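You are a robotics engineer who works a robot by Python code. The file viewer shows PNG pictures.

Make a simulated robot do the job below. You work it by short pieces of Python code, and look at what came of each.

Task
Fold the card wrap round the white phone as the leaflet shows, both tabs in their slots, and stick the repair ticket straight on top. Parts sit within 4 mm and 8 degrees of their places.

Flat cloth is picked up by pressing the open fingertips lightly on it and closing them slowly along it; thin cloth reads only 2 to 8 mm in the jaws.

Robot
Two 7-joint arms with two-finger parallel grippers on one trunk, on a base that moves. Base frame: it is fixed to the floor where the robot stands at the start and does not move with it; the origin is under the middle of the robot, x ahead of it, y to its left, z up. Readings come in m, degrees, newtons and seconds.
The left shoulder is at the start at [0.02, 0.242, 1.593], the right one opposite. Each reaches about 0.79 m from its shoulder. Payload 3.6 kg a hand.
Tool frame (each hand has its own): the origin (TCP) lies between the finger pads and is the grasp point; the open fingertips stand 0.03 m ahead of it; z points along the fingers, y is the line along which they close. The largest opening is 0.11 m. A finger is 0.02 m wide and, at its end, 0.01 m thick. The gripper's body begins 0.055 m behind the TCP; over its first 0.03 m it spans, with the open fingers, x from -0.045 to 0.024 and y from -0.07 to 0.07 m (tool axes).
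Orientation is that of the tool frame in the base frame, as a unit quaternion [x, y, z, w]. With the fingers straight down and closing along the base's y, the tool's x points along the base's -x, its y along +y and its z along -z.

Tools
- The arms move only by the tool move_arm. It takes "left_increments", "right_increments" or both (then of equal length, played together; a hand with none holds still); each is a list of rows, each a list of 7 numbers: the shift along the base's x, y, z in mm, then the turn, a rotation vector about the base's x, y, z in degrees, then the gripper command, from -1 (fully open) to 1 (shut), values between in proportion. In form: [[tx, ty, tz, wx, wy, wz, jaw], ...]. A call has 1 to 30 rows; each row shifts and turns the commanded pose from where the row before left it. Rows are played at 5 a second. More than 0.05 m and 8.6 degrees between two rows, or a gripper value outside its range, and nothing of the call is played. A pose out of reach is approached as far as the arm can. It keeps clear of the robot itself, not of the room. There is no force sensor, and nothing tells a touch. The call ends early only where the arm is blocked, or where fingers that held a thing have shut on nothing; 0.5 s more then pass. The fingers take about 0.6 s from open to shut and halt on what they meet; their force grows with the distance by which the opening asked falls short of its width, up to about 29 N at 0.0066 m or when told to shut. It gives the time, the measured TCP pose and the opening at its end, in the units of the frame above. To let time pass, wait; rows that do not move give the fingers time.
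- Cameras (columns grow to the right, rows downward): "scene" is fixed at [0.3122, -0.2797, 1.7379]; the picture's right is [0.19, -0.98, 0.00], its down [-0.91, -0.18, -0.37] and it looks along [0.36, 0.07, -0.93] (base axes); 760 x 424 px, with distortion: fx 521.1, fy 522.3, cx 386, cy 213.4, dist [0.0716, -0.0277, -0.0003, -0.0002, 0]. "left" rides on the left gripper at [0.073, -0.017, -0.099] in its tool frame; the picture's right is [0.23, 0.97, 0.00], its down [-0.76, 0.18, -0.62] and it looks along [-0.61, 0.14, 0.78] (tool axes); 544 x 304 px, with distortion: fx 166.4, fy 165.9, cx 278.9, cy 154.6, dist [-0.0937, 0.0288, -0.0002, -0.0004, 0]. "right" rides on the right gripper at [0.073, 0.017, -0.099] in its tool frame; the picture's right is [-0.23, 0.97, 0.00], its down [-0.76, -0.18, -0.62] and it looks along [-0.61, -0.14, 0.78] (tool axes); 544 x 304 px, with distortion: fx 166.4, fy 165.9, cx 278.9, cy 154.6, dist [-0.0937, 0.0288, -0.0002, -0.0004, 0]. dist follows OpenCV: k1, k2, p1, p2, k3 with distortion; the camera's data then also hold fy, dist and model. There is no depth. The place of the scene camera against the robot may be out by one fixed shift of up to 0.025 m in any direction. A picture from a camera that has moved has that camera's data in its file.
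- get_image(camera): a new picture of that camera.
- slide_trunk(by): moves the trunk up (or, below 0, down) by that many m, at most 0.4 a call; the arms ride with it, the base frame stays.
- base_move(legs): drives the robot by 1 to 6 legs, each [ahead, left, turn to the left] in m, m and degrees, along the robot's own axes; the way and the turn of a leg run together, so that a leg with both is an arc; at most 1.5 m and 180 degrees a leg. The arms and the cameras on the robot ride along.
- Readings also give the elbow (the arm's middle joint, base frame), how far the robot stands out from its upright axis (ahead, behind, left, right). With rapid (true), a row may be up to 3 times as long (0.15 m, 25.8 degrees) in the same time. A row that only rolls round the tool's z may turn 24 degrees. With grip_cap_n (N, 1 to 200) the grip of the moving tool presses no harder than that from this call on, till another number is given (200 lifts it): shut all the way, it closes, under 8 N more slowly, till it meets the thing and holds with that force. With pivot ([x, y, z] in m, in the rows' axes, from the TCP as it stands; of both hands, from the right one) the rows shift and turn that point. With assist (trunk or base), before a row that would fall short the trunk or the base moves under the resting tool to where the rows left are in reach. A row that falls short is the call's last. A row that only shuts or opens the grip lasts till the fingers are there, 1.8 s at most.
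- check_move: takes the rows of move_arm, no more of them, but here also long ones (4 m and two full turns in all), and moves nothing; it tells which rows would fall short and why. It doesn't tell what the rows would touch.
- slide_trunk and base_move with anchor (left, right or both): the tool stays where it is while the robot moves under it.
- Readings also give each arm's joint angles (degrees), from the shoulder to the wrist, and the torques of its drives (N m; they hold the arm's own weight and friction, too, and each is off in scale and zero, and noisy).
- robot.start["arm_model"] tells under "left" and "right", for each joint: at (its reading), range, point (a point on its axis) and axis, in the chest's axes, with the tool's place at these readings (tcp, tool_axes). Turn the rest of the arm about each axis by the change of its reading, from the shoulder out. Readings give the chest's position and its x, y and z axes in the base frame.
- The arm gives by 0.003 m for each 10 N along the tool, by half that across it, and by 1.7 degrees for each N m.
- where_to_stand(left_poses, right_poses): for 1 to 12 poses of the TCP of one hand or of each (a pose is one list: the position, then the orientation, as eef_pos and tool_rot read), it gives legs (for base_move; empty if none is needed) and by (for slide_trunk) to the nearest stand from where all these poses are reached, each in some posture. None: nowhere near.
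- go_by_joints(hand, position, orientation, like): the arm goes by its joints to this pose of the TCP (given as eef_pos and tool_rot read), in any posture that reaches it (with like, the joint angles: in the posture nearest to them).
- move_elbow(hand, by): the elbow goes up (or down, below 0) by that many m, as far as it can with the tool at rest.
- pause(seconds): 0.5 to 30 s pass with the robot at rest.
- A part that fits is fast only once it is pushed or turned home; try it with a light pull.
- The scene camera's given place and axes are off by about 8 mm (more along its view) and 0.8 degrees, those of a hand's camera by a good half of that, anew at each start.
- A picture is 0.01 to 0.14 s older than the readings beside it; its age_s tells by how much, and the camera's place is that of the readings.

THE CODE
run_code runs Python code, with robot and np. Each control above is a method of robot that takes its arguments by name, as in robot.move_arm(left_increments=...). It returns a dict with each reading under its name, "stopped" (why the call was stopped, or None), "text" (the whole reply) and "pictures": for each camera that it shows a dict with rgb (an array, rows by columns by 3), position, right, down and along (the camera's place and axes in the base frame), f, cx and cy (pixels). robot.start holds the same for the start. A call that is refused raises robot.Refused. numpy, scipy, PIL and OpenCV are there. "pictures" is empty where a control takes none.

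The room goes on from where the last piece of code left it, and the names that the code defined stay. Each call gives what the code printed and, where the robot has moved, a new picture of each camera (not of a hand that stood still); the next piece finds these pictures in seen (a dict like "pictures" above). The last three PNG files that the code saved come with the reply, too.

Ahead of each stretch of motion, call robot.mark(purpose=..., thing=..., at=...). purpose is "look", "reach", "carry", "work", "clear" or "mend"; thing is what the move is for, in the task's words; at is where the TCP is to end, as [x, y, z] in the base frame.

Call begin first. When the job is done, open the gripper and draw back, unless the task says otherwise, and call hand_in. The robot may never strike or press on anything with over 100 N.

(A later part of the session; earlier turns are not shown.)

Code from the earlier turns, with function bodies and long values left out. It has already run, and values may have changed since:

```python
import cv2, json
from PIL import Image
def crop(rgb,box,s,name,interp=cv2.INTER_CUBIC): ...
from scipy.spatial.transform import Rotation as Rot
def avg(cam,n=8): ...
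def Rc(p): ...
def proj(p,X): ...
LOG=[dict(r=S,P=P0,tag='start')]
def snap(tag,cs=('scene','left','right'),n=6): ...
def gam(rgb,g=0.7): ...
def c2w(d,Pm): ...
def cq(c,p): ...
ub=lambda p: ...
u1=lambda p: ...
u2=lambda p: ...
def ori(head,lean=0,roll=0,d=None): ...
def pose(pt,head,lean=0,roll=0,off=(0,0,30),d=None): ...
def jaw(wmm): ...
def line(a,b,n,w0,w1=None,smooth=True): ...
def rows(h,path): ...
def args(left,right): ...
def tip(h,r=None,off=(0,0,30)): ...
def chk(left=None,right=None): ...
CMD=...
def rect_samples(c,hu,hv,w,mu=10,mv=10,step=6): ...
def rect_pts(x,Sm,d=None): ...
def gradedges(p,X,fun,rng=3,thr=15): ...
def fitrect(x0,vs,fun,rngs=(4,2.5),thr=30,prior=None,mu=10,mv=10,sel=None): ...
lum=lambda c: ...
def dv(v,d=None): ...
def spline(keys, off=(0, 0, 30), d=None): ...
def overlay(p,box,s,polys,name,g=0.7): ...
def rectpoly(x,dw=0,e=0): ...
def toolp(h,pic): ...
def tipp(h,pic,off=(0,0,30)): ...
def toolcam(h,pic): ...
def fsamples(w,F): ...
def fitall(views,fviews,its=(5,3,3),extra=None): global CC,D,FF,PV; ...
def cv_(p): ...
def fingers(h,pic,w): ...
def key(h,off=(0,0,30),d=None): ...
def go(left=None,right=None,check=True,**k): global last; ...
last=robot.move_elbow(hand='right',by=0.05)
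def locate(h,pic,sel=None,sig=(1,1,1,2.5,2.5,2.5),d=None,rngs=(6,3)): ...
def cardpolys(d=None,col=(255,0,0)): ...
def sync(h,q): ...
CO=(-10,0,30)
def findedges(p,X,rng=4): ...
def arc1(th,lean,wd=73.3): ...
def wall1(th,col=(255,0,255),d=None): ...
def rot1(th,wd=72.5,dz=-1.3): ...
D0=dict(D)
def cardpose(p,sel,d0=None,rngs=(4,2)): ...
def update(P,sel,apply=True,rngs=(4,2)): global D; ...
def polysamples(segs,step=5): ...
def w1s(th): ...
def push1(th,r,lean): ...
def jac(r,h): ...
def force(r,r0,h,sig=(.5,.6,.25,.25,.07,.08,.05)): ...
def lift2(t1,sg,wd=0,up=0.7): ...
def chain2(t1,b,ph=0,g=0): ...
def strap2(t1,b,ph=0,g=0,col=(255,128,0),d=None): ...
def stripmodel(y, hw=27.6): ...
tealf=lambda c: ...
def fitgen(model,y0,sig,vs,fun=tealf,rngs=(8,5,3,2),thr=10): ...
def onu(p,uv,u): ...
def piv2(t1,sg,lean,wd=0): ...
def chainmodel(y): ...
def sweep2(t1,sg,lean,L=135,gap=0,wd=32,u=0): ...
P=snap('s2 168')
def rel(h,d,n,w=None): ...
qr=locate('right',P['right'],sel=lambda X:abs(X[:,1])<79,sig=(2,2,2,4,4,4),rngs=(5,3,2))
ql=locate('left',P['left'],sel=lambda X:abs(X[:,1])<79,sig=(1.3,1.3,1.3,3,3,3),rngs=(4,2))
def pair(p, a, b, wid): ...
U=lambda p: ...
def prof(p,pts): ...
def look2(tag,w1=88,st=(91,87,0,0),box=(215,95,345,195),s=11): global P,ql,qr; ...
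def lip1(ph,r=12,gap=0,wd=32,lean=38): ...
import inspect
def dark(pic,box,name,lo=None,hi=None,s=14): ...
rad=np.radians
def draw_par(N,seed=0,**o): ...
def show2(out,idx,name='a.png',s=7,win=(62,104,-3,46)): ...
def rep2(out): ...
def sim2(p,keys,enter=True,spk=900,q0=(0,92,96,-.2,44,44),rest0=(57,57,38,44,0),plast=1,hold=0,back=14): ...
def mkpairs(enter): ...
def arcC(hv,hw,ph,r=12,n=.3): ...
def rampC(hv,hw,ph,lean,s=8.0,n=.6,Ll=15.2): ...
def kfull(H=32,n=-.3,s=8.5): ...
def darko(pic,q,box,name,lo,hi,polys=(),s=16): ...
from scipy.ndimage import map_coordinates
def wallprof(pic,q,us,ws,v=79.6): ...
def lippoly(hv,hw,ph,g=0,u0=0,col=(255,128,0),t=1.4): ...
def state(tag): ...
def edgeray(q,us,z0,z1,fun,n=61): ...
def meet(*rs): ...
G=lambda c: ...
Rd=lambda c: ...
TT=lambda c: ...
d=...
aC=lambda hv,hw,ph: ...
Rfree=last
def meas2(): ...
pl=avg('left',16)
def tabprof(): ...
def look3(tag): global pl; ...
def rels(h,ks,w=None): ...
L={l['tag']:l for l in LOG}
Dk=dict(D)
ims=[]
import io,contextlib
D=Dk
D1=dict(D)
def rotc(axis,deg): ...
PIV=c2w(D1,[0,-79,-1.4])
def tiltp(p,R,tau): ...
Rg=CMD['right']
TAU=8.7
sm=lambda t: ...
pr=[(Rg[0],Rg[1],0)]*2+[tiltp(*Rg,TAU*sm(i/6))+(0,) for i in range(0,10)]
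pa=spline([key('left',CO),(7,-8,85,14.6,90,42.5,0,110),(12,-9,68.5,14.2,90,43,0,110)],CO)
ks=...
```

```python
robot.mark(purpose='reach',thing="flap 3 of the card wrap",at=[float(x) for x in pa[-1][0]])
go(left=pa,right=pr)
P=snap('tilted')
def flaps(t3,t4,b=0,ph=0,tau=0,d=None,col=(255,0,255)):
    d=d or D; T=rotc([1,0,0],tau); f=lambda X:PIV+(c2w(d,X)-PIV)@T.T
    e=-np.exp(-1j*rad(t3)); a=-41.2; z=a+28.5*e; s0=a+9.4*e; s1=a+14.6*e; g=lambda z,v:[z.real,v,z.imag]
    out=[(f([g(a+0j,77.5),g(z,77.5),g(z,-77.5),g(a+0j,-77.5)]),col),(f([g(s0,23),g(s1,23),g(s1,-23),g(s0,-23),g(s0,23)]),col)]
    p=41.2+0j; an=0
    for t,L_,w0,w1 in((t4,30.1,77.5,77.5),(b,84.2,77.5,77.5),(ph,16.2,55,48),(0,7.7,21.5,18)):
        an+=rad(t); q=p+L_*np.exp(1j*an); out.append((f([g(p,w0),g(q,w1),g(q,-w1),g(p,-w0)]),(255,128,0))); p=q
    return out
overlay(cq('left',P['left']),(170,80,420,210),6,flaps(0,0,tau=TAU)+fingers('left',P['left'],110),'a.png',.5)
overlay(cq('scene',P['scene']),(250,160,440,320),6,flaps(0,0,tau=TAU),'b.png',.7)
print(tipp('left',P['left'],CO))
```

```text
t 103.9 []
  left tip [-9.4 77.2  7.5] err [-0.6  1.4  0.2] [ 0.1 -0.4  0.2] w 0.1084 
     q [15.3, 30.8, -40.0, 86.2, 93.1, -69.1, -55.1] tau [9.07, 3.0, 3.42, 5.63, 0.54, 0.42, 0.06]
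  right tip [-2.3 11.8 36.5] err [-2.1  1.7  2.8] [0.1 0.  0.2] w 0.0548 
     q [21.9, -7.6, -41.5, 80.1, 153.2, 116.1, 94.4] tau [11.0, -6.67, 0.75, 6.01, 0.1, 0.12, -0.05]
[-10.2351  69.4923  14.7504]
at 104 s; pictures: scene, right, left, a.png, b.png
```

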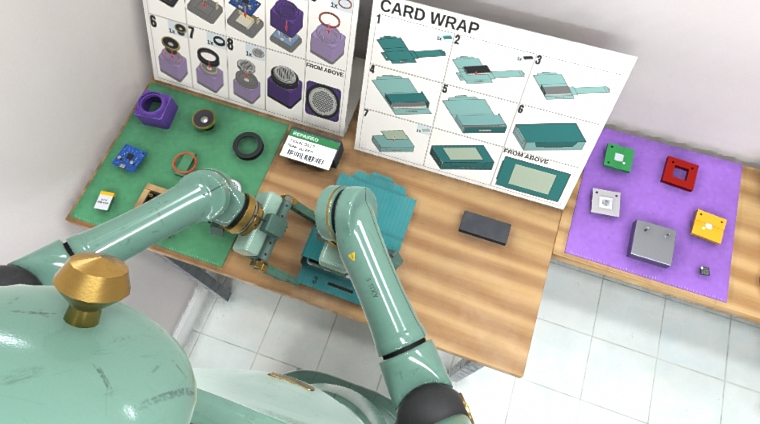

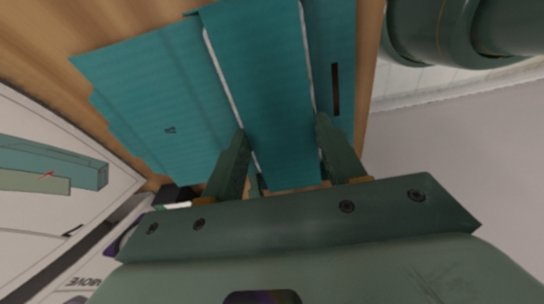

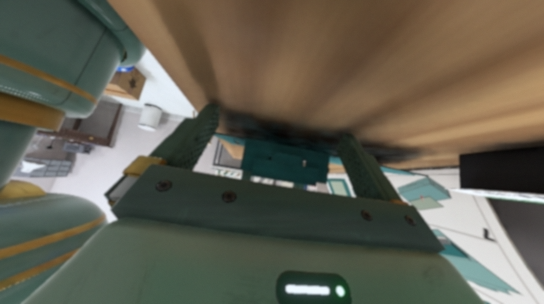

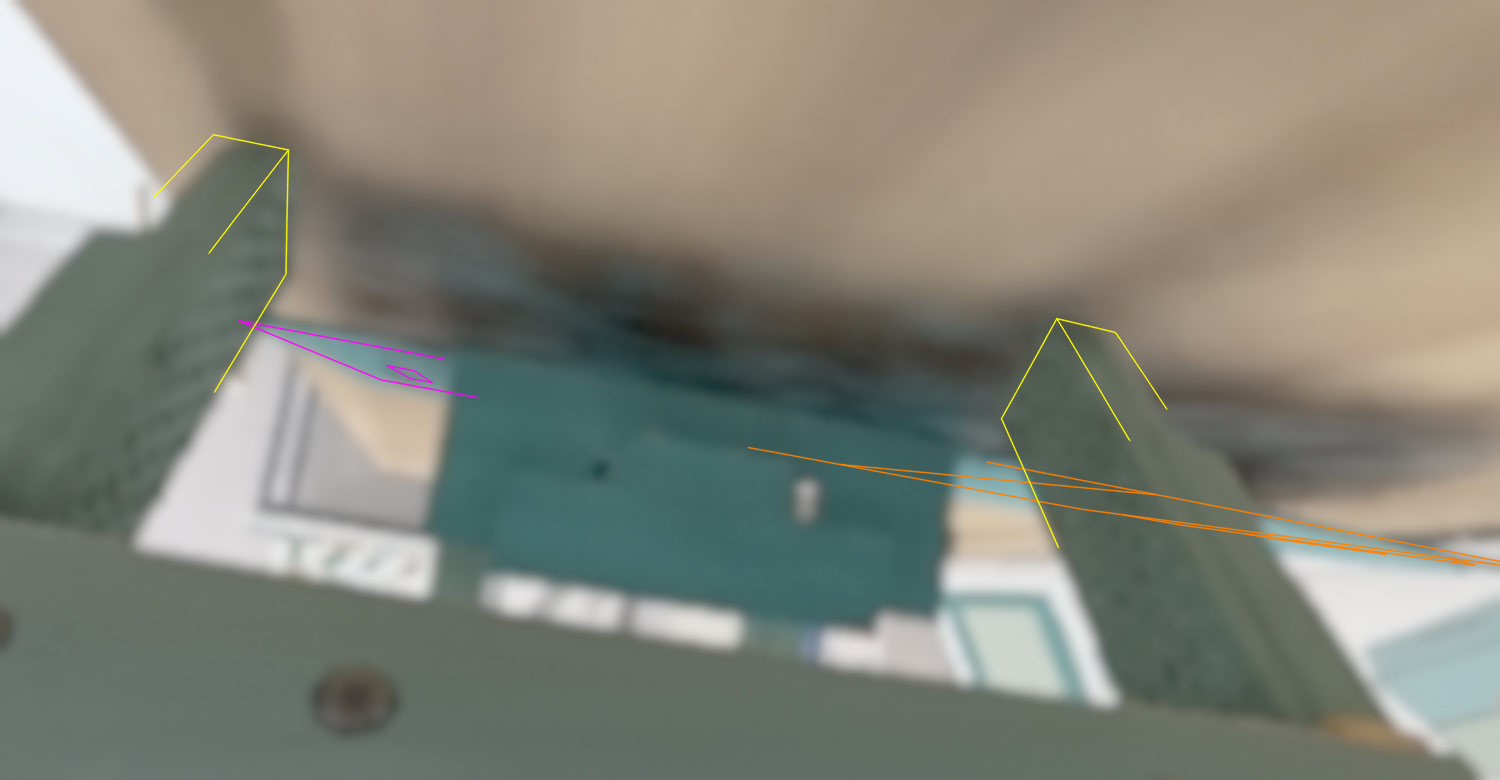

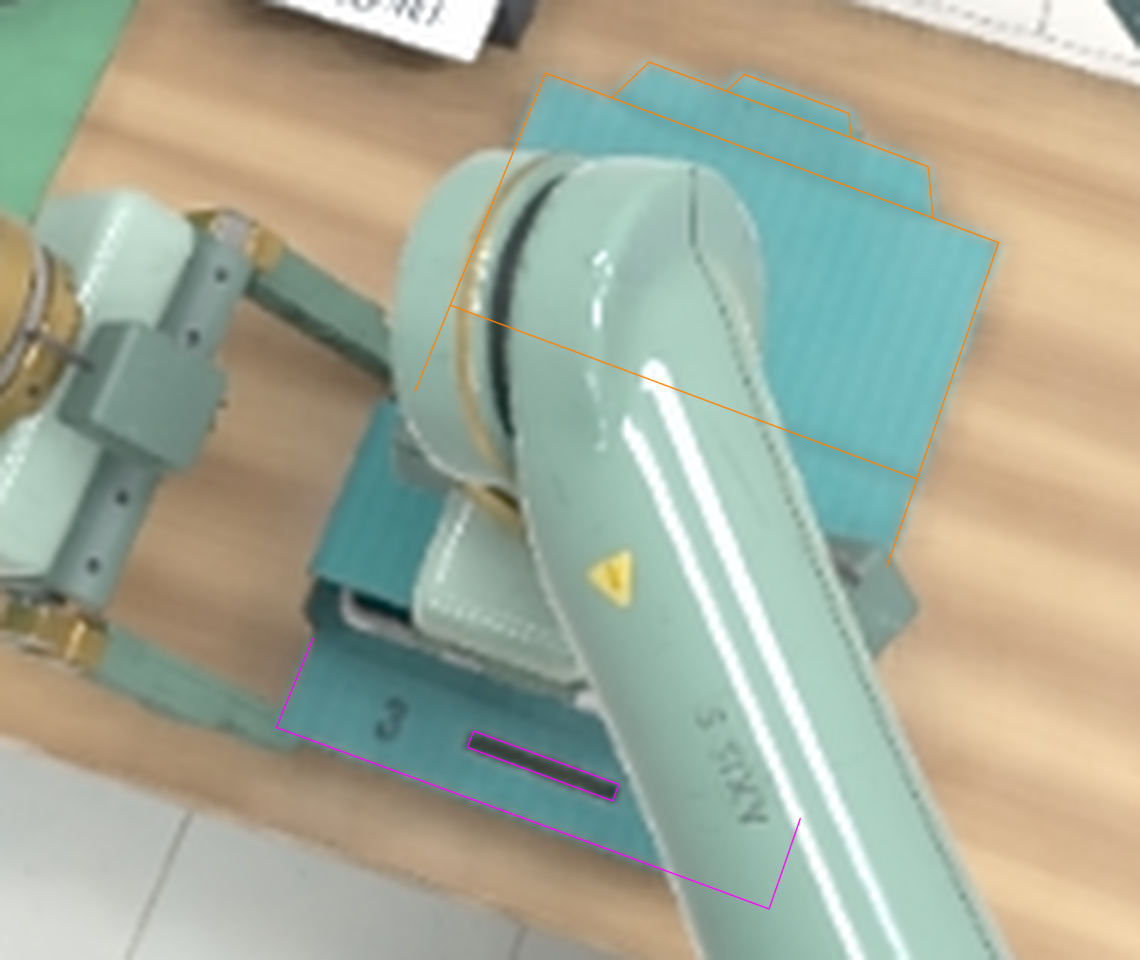

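```python
pl=avg('left',24)
g=pl['rgb'][132:192,236:334].astype(float); g=g[...,1:].mean(2); m=np.median(g[20:40,25:60])
Image.fromarray(np.clip(cv2.resize((g/m-.6)/.7*255,None,fx=13,fy=13,interpolation=cv2.INTER_CUBIC),0,255).astype(np.uint8)[::-1,::-1]).save('a.png')
crop(gam(pl['rgb'],.5),(185,95,265,175),12,'b.png')
```

```text
at 104 s; pictures: a.png, b.png
```

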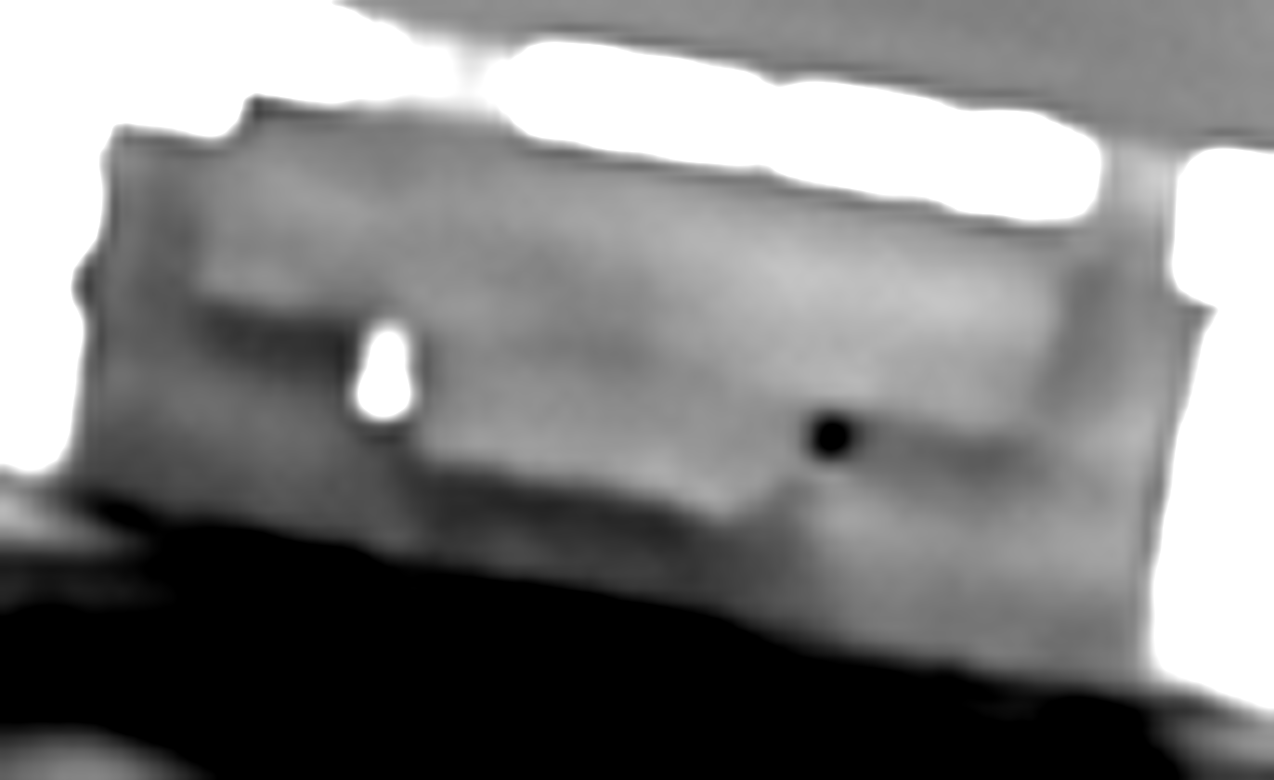

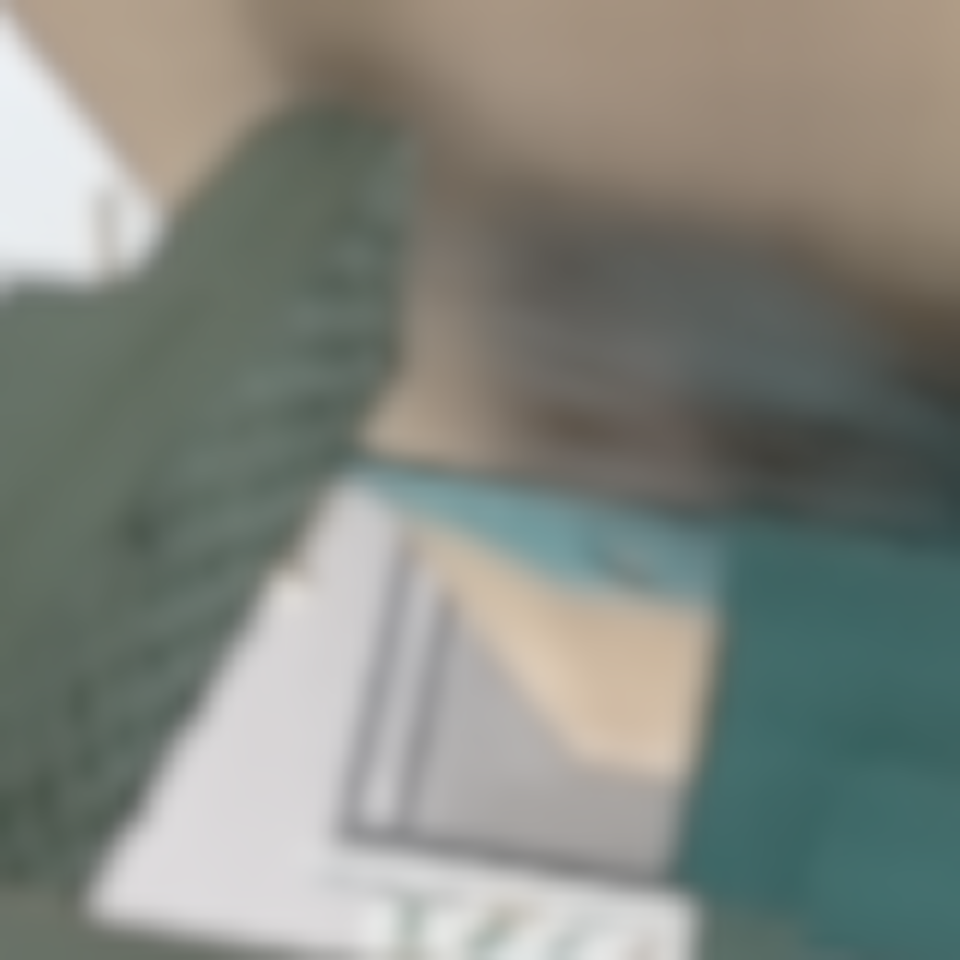

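```python
def steps(pic):
    q=cq('left',pic); T=rotc([1,0,0],TAU); out=[]
    for us,v,lo,hi in((np.arange(30,36),80.5,19,33),(np.arange(-18,15),82.5,21,35),(np.arange(-60,-44),77.5,-7,1),(np.arange(39,46),77.5,-7,1)):
        wz=np.arange(lo,hi,.1); X=c2w(D1,np.array([[[u,v,w] for u in us] for w in wz],float)); uv=proj(q,PIV+(X-PIV)@T.T)
        g=map_coordinates(q['rgb'][...,2].astype(float),[uv[...,1],uv[...,0]],order=3).mean(1); gr=np.maximum(np.gradient(g),0); wg=np.maximum(gr-.5*gr.max(),0); out.append((wz*wg).sum()/wg.sum())
    return np.round(out,2)
print(steps(seen['left']) if 'left' in seen else '',steps(L['tab1 free']['P']['left']) is None,steps(P['left']),steps(pl))
r=robot.pause(seconds=8); p2=avg('left',16); p2b=dict(pl); p2b['rgb']=p2['rgb']; print(r['t'],steps(p2b))
d=p2['rgb'].astype(float)-pl['rgb']; crop(128+d*8,(200,110,360,200),8,'a.png')
for t in('s2 178','lip held','strap pinched','strap on wall2'):
    ims=L[t]['P']
ims=[cv2.resize(gam(L[t]['P']['scene']['rgb'][170:400,270:560],.7),None,fx=2,fy=2,interpolation=cv2.INTER_CUBIC) for t in('s2 48','s2 94','s2 behind')]
im2=[cv2.resize(gam(L[t]['P']['right']['rgb'][0:230,130:420],.6),None,fx=2,fy=2,interpolation=cv2.INTER_CUBIC) for t in('s2 48','s2 94','s2 behind')]
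Image.fromarray(np.clip(np.vstack([np.hstack(ims),np.hstack(im2)]),0,255).astype(np.uint8)).save('b.png')
```

```text
Traceback (most recent call last):
  File "code104", line 7, in <module>
    print(steps(seen['left']) if 'left' in seen else '',steps(L['tab1 free']['P']['left']) is None,steps(P['left']),steps(pl))
                                                              ~^^^^^^^^^^^^^
KeyError: 'tab1 free'
at 104 s; pictures: none, as the robot has not moved
```

```python
L={l['tag']:l for l in LOG}
print(steps(P['left']),steps(pl))
r=robot.pause(seconds=6); p2=avg('left',16); p2b=dict(pl); p2b['rgb']=p2['rgb']; print(r['t'],steps(p2b))
d=p2['rgb'].astype(float)-pl['rgb']; crop(128+d*8,(200,110,360,200),6,'a.png')
ims=[cv2.resize(gam(L[t]['P']['scene']['rgb'][170:400,270:560],.7),None,fx=2,fy=2,interpolation=cv2.INTER_CUBIC) for t in('s2 48','s2 94','s2 behind')]
im2=[cv2.resize(gam(L[t]['P']['right']['rgb'][0:230,130:420],.6),None,fx=2,fy=2,interpolation=cv2.INTER_CUBIC) for t in('s2 48','s2 94','s2 behind')]
Image.fromarray(np.clip(np.vstack([np.hstack(ims),np.hstack(im2)]),0,255).astype(np.uint8)).save('b.png')
```

```text
[25.24 28.32 -0.52 -0.05] [25.24 28.32 -0.52 -0.04]
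109.9 [25.11 28.67 -0.59 -0.13]
at 110 s; pictures: scene, a.png, b.png
```

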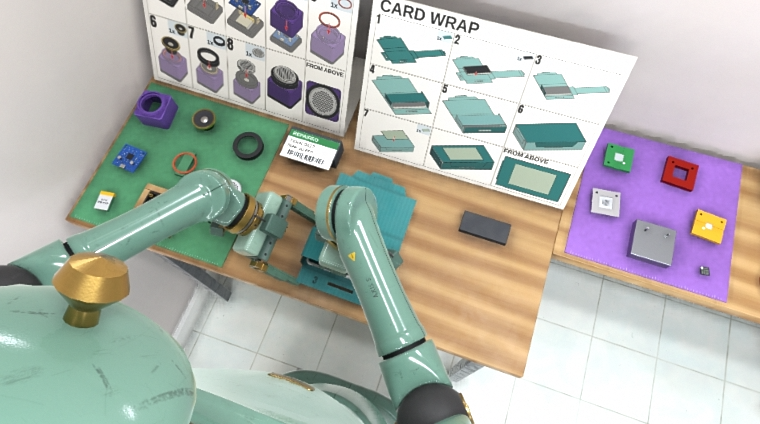

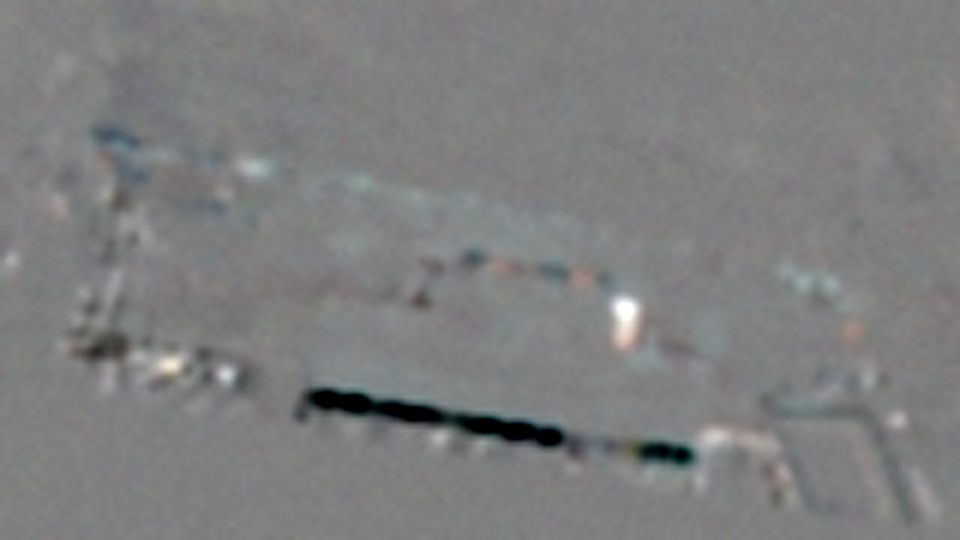

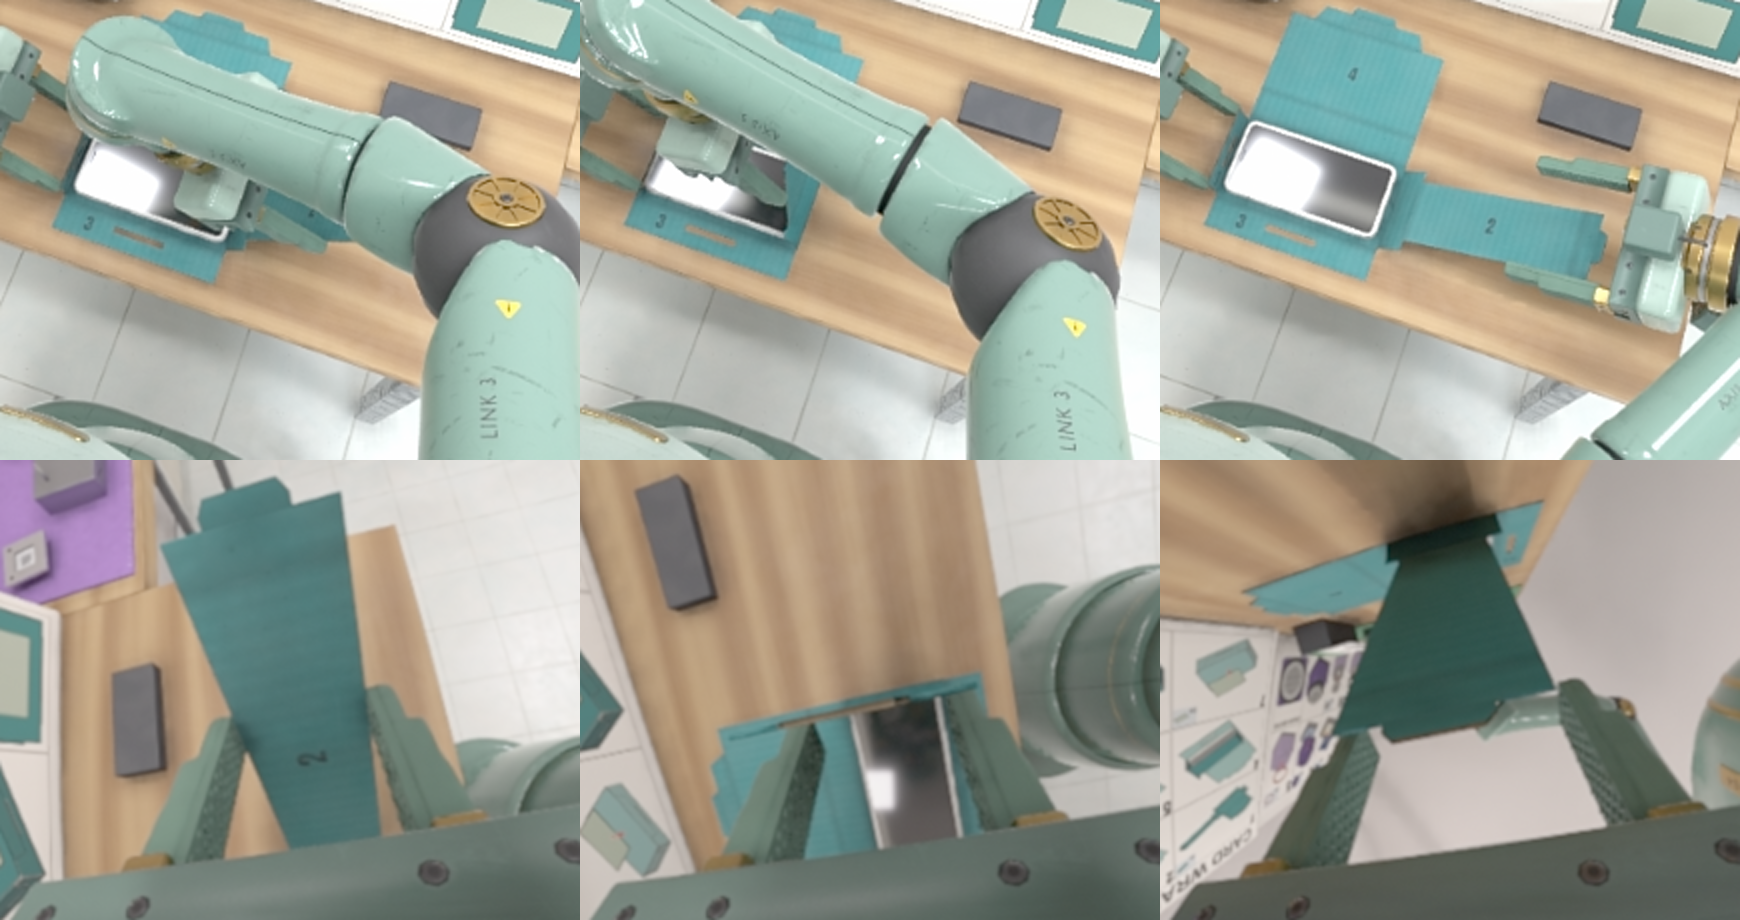

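```python
D=dict(D1)
taus=np.r_[[TAU]*2,[TAU+(.4-TAU)*sm(i/7) for i in range(1,8)],[.4]*4,[.8,1.3,1.7]]
pr=[tiltp(*Rg,t)+(0,) for t in taus]
pa=spline([key('left',CO),(4,-7,85,15.5,90,42,0,104),(9,.6,86,21.5,90,38,0,62),(13,.6,78.6,21.8,90,38,0,62),(16,.6,78.3,21.6,90,38,0,62)],CO)
robot.mark(purpose='mend',thing="strap's tab, which lies over its slot",at=[float(x) for x in pa[-1][0]])
go(left=pa,right=pr)
look3('lip test')
crop(gam(pl['rgb'],.45),(205,90,365,180),9,'b.png')
crop(gam(P['right']['rgb'],.55),(200,110,350,200),7,'c.png')
```

```text
t 113.4 []
  left tip [-0.7 86.8 16.5] err [-1.4  0.7  1. ] [-0.1 -0.1  0.4] w 0.0622 
     q [18.1, 32.3, -41.9, 88.5, 89.9, -72.1, -47.8] tau [8.87, 3.44, 3.84, 5.39, 0.48, 0.45, 0.04]
  right tip [-1.9 16.1 26.3] err [-1.8  2.4  3.7] [-0.  -0.   0.2] w 0.0548 
     q [26.2, -9.2, -47.7, 72.7, 151.7, 117.0, 99.0] tau [10.63, -6.76, 1.4, 5.62, -0.24, 0.02, -0.04]
F [ 0.  -1.  -0.2] [ 0.5  0.  -0.3]
card: n 62 res 0.08 moved [ -0.2 -12.7   0. ] yaw 0.28
right n 70 e [-1.4 -1.5  1.8  5.7 -8.1 -0.3] rms 0.64 tip [-0.1 17.2 24.4]
  read [-0.4 16.5 26.3]
left n 48 e [ 0.3  0.2  2.1 -4.  -1.1  2.3] rms 0.47 tip [ 1.1 88.5 15.6]
  C [ 1.2 80.6 21.8] read [ 0.6 82.4 22.7]
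 hinge outer [83.7 33.2] wall top [80.1 25.7]
w     [-5. -4. -3. -2. -1.  0.  1.  2.  3.  4.  5.  6.  7.  8.  9. 10. 11. 12. 13. 14. 15.]
side  [25. 22. 21. 19. 17. 13. 10. 10. 11. 12. 13. 14. 14. 14. 13. 12. 11.  9.  8.  9. 18.]
mid   [21. 20. 18. 17. 15. 11.  7.  5.  6.  6.  8. 15. 32. 50. 58. 60. 58. 57. 56. 55. 55.]
at 113 s; pictures: scene, right, left, a.png, b.png, c.png
```

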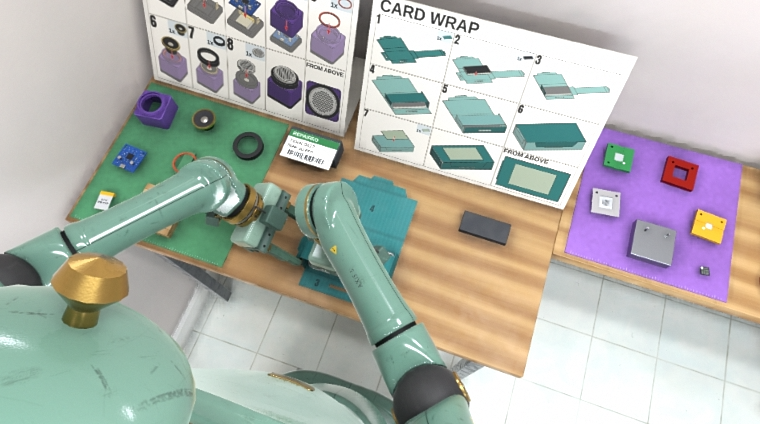

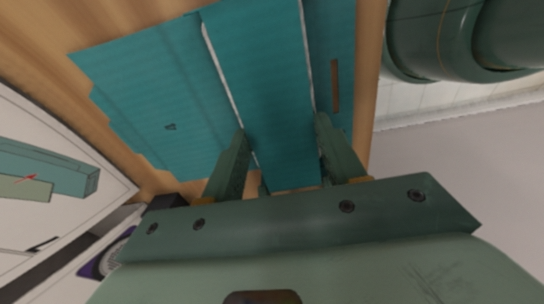

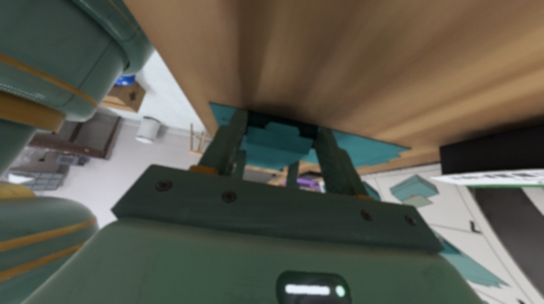

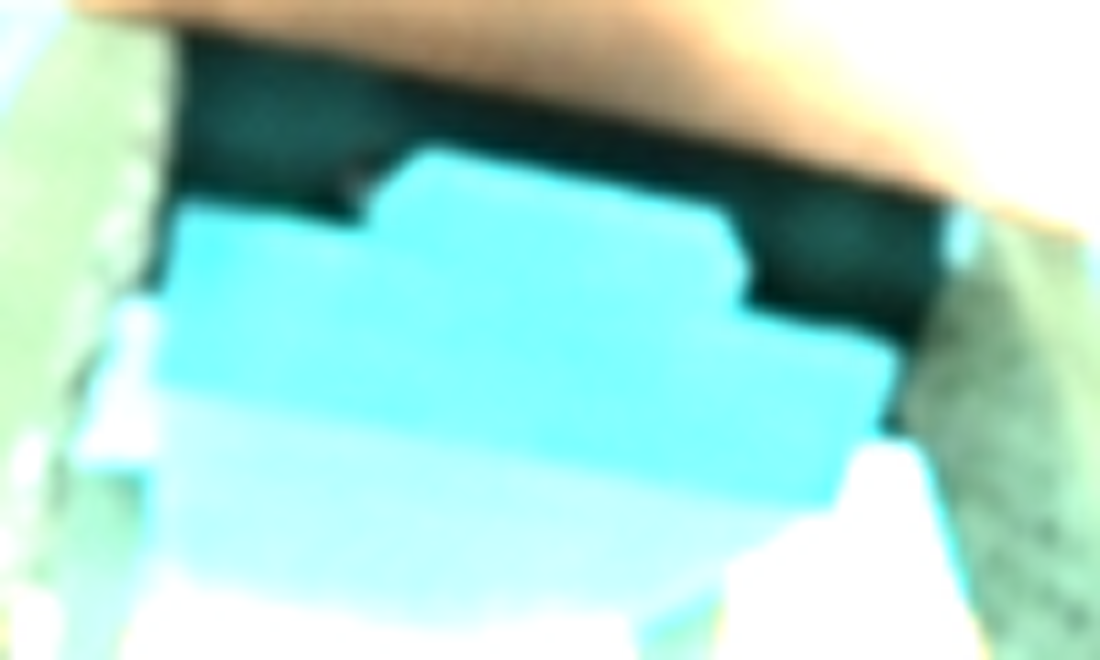

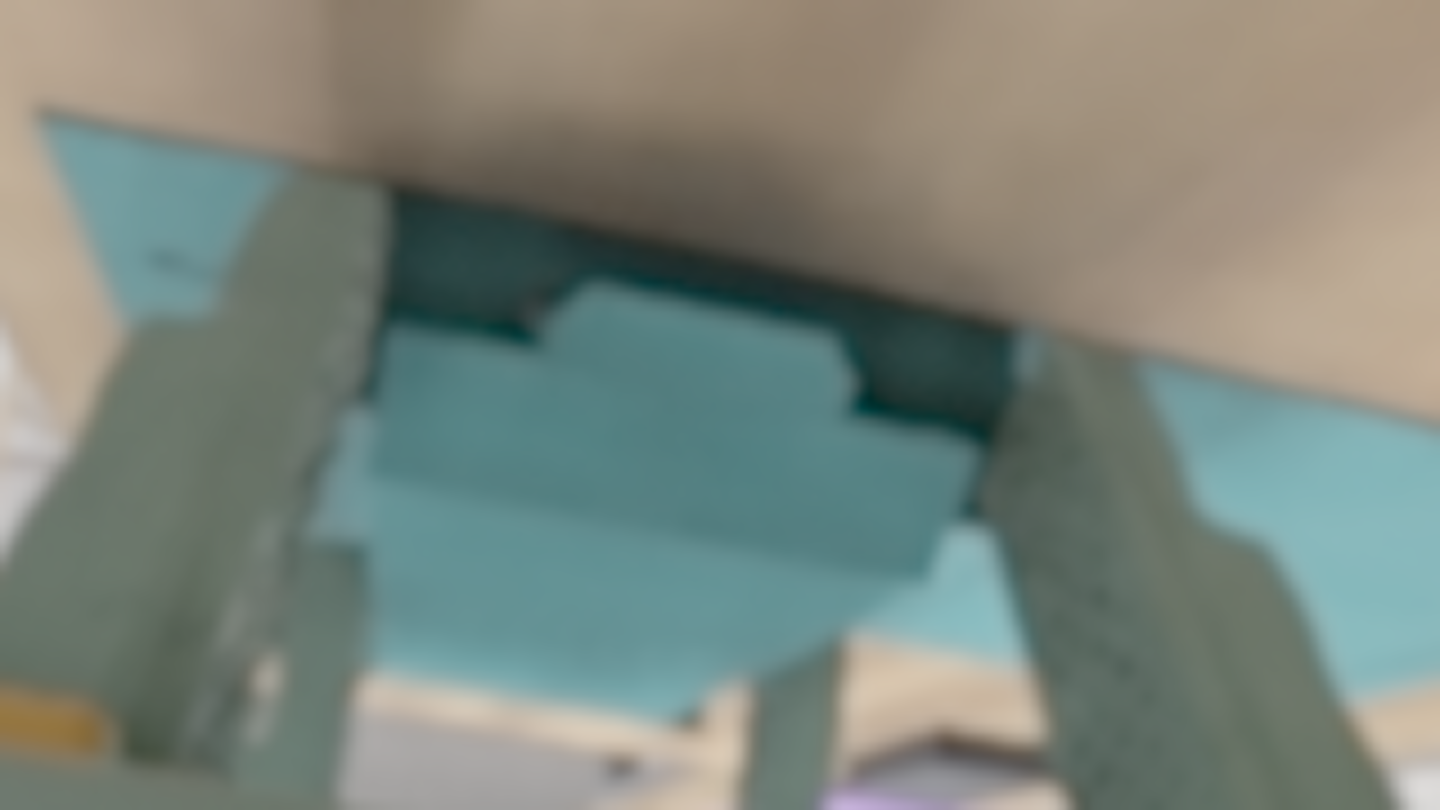

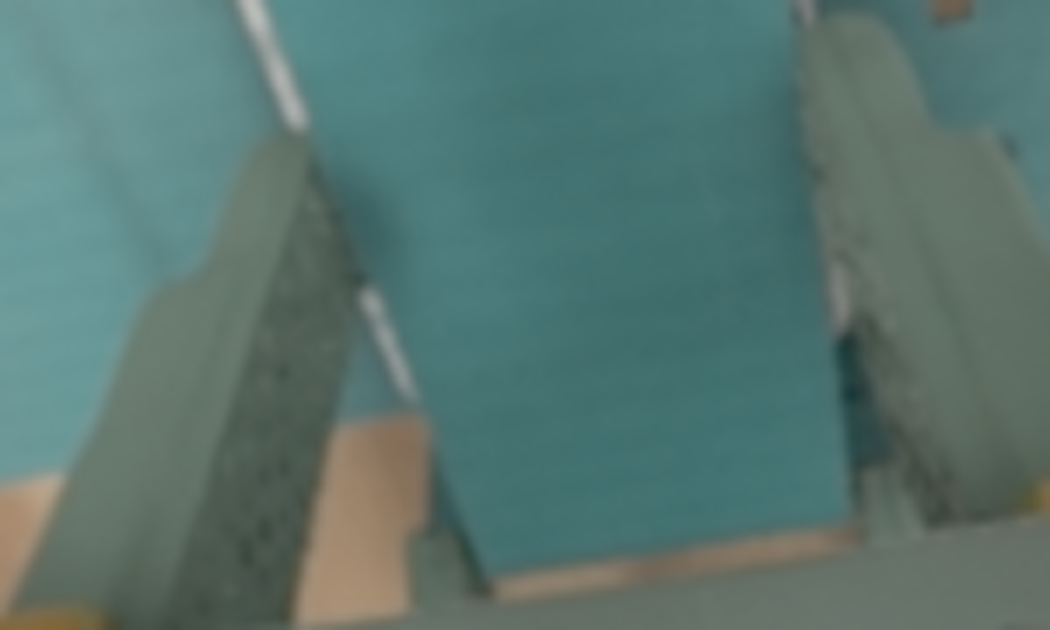

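```python
src=inspect.getsource(sim2).replace("-1.4-(C+20","-.6-(C+20").replace("rest[4]*=plast;","rest=np.minimum(rest,ang+.7); rest[4]*=plast;").replace("rest=rad(np.array(rest0,float))[:,None]*one","rest=rad(np.array(rest0,float))[:,None]*one; rest[0]+=p.get('r1',0); rest[3]+=p.get('r3',0)").replace("out=[]; cx","out=[]; Fm=0*one; cx").replace("q=q+v","q=q+v; Fm=np.maximum(Fm,abs(Fb[6]))").replace("F=Fb[6],","F=Fb[6],Fm=Fm,")
exec(src)
def draw2(N,seed=0):
    p=draw_par(N,seed); g=np.random.default_rng(seed+99); p['muf']=g.uniform(.35,1.2,N); p['mut']=g.uniform(.33,.45,N); p['r1']=rad(g.uniform(0,12,N)); p['r3']=rad(g.normal(0,2,N)); p['t']=g.uniform(1.1,1.5,N); p['hp']=g.choice([0,.5,.5],N); p['kt']=28*g.uniform(.4,1.6,N); return p
pp=draw2(60)
kk=[(0,36,90,98.5,23,38),(0,36.5,90,91.5,17,38),(0,37.5,90,85,13.2,40),(-2,29,90,85,13.7,44),(-3,21,90,86.5,16.5,45),(-3,18,90,87.5,18,45)]
o=sim2(pp,kk,enter=False,back=3,q0=(0,66,97,3,47,47),rest0=(57,57,38,54,0),hold=1); rep2(o); show2(o,range(6),s=4.2); print(np.percentile(np.degrees(o[-1]['rest'][4]),[0,10,25,50,90]),pp['muf'][:6].round(2))
```

```text
x -0.0/0.0/0.0 w1 58.5/63.3/67.9 lip 48.1/50.8/53.1 g -0.0/-0.0/0.0 depth -10.6/-8.4/-6.2 F 0.0/0.0/0.0 in 0.0
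x -0.0/-0.0/0.0 w1 65.2/67.1/69.8 lip 60.5/63.9/66.6 g 6.0/14.0/21.5 depth -6.8/-5.5/-4.4 F 0.6/1.0/1.9 in 0.0
x -0.0/-0.0/-0.0 w1 68.8/70.9/78.2 lip 66.3/69.5/80.6 g 13.8/21.1/32.6 depth -4.4/-3.3/-2.4 F 0.9/1.4/3.0 in 0.0
x -0.0/-0.0/-0.0 w1 63.0/67.4/77.3 lip 37.6/47.6/62.1 g 22.8/72.0/89.4 depth -4.4/-2.6/-1.5 F 2.2/4.3/8.2 in 0.0
x -0.1/-0.0/-0.0 w1 60.8/65.5/73.3 lip -1.0/10.4/35.2 g 93.6/115.3/129.7 depth -4.7/-2.7/-1.4 F 4.5/6.4/9.6 in 0.0
x -0.1/-0.0/-0.0 w1 61.2/64.7/71.3 lip -30.3/-11.7/18.7 g 108.2/124.5/144.3 depth -5.1/-3.3/-1.4 F 3.7/5.8/10.5 in 0.0
[-14.4912  51.7148  54.9144  62.4974  74.2652] [0.78 0.83 0.79 1.18 0.87 0.83]
at 113 s; pictures: a.png
```

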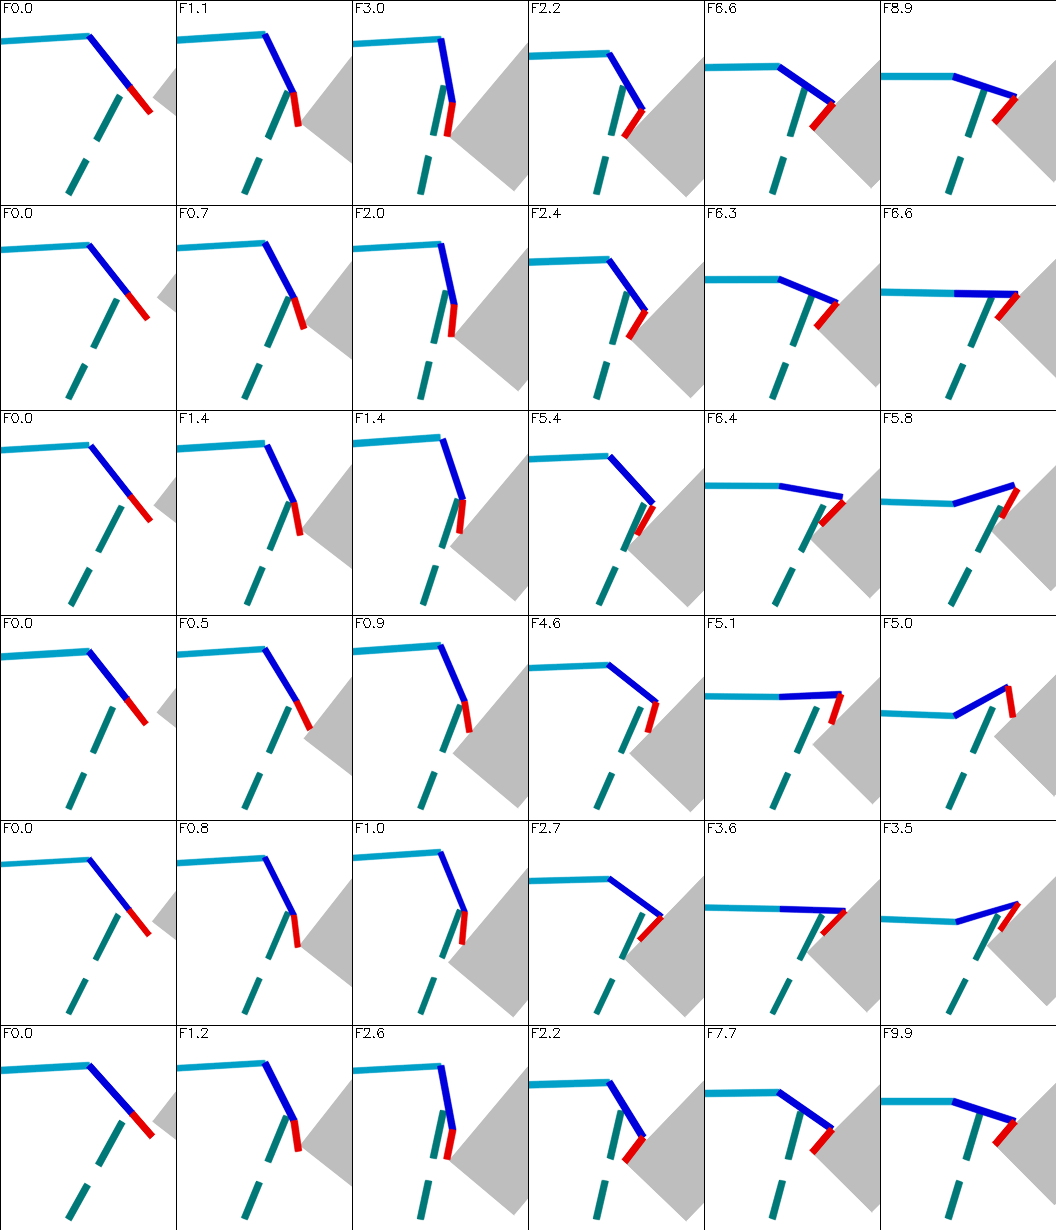

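```python
pr=[tiltp(*Rg,1.7+1.2*sm(i/4))+(0,) for i in range(1,9)]
pa=spline([key('left',CO),(3,.8,97,24,90,38,0,62),(4,.8,101,25.5,90,38,0,60),(8,.8,101.5,25.5,90,38,0,14)],CO)
robot.mark(purpose='mend',thing="crease the strap's tab",at=[float(x) for x in pa[-1][0]])
go(left=pa,right=pr)
def look4(tag,polys=lambda:[],box=(225,95,345,180)):
    global pl
    print('F',force(last,L['tab1 ease']['r'],'left')[0],force(last,Rfree,'right')[0])
    look2(tag); pl=avg('left',10); q=cq('left',ql); q['rgb']=pl['rgb']
    overlay(q,box,10,polys(),'a.png',.45); im=np.array(Image.open('a.png'))[::-1,::-1]; Image.fromarray(im).save('a.png')
    overlay(cq('scene',P['scene']),(275,215,345,285),10,polys(),'b.png',.7)
    l_,r_,s_=q,cq('right',qr),cq('scene',P['scene'])
    pz=tipp('right',qr,(0,0,23.4)); print(' pinch',pz.round(1),'cmd',np.round(key('right',(0,0,23.4))[1:4],1),'Ccmd',np.round(key('left',CO)[1:4],1))
    d=edgeray(r_,np.arange(32,36),80+17j,93+27j,TT); e=edgeray(s_,np.arange(-35,-30),78+23j,97+23j,TT); print(' wall top',meet(d,e)[0])
look4('curl0',lambda:lippoly(82.3,35.3,50))
l_,r_,s_=cq('left',ql),cq('right',qr),cq('scene',P['scene'])
print('hinge',meet(edgeray(l_,np.arange(0,8),82+30j,82+42j,G),edgeray(r_,np.arange(-15,15),78+32j,86+39j,TT)))
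print('tip',meet(edgeray(l_,np.arange(0,6),96+13j,99+24j,G),edgeray(s_,np.arange(-4,1),91+19j,101+19j,TT)))
print('lip end',meet(edgeray(l_,np.arange(-27,-24),92+19j,94+30j,G),edgeray(s_,np.arange(-26,-21),87+24j,98+24j,TT)))
```

```text
t 115.9 []
  left tip [  0.8 110.   19.8] err [-0.2  0.7  0.4] [-0.2 -0.4  0.2] w 0.014 
     q [17.4, 34.9, -40.8, 89.3, 92.2, -72.2, -49.6] tau [9.28, 3.87, 3.9, 5.0, 0.51, 0.36, 0.0]
  right tip [ 1.2 17.6 28.1] err [0.5 1.7 3.6] [0.2 0.1 0.2] w 0.0548 
     q [25.8, -8.8, -46.7, 73.8, 152.5, 116.7, 98.3] tau [10.68, -6.8, 1.17, 5.67, -0.08, 0.12, -0.07]
F [-0.2  0.1 -0.1] [-0.1  0.4 -0.1]
card: n 59 res 0.04 moved [  0.8 -12.3   0. ] yaw 0.23
right n 70 e [-1.9 -2.1  1.7  5.1 -4.6 -2.6] rms 0.6 tip [-0.  16.8 26.7]
  read [-1.1 16.9 29. ]
left n 72 e [ 0.9  1.5  2.6 -3.6 -2.6 -2. ] rms 0.52 tip [ -0.1 108.3  19.1]
  C [ -0.1 100.4  25.2] read [ -1.9 102.8  25.1]
 pinch [ 0.  16.6 33.3] cmd [-0.1 15.3 31.1] Ccmd [ -0.2 101.1  25.5]
 wall top [91.5 21.6]
hinge (array([83.2, 37.3]), array([ 0., -0.]))
tip (array([99.8, 20.8]), array([-0., -0.]))
lip end (array([95.7, 24.5]), array([ 0., -0.]))
at 116 s; pictures: scene, left, a.png, b.png
```

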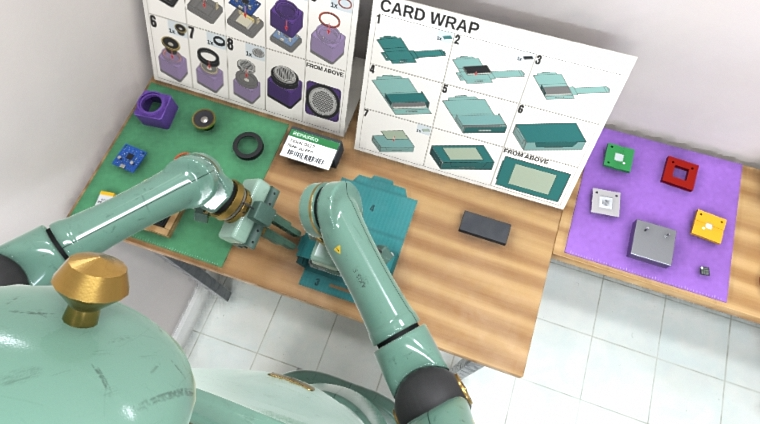

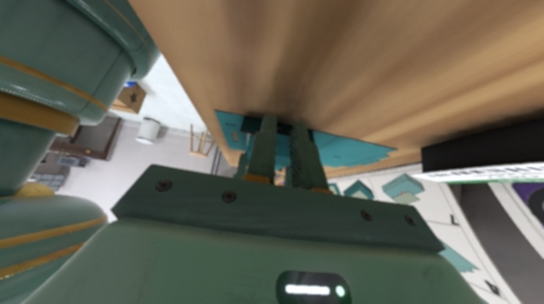

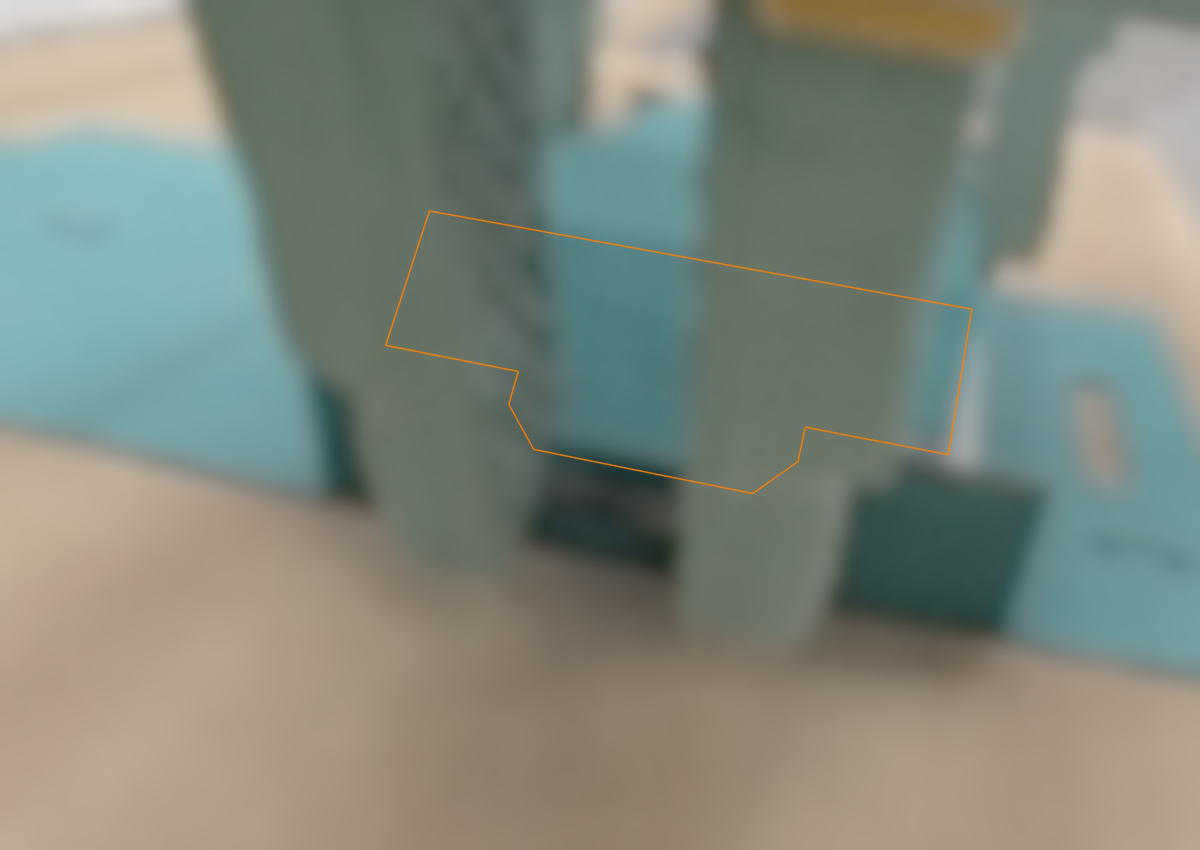

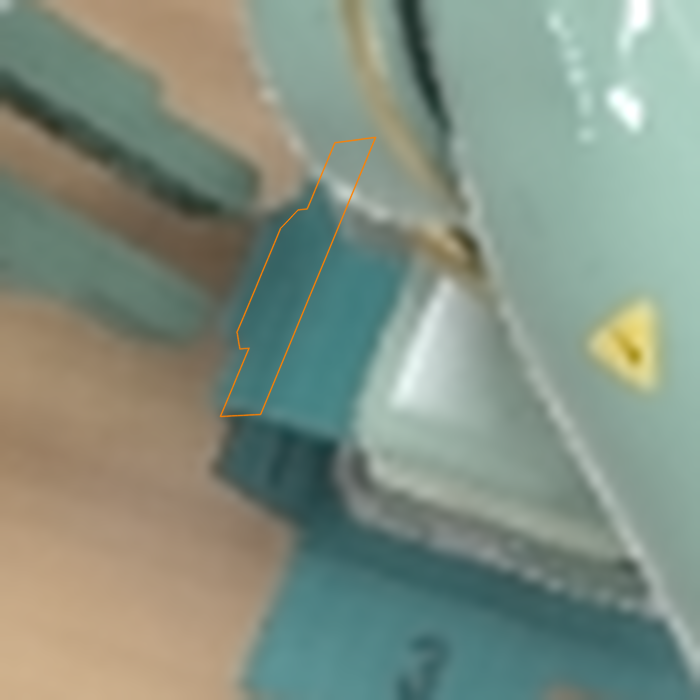

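```python
pa=spline([key('left',CO),(2,0,98,22,90,38,0,14),(5,0,92,16.8,90,38,0,14),(9,0,85,13.1,90,40,0,14)],CO)
robot.mark(purpose='work',thing="crease the strap's tab",at=[float(x) for x in pa[-1][0]])
go(left=pa)
look4('curl1',lambda:lippoly(82.6,36.1,68,25))
crop(gam(pl['rgb'][::-1,::-1],.4),(544-320,304-170,544-240,304-105),14,'c.png')
```

```text
t 118.1 []
  left tip [-1.5 93.1  6.7] err [-1.6  0.5 -0. ] [-0.2  0.1  0.2] w 0.0141 
     q [17.4, 31.7, -41.0, 85.0, 92.8, -70.6, -53.4] tau [10.01, 2.14, 4.09, 5.77, 0.7, 0.63, 0.03]
F [ 0.7 -1.6  0.3] [ 0.   0.2 -1.6]
card: n 59 res 0.06 moved [  0.7 -12.5   0. ] yaw 0.25
right n 69 e [-0.9 -2.3  2.   8.3 -7.5 -0.6] rms 0.59 tip [ 0.  17.  27.4]
  read [ 0.1 16.4 29.8]
left n 73 e [ 0.2  1.4  1.6 -6.7 -2.8 -3.6] rms 0.52 tip [-0.6 91.6  4.9]
  C [-0.6 83.9 11.3] read [-1.6 85.3 11.4]
 pinch [ 0.1 16.8 34. ] cmd [-0.1 15.5 31.1] Ccmd [ 0.1 85.2 13.1]
 wall top [86.7 24.5]
at 118 s; pictures: scene, left, a.png, b.png, c.png
```

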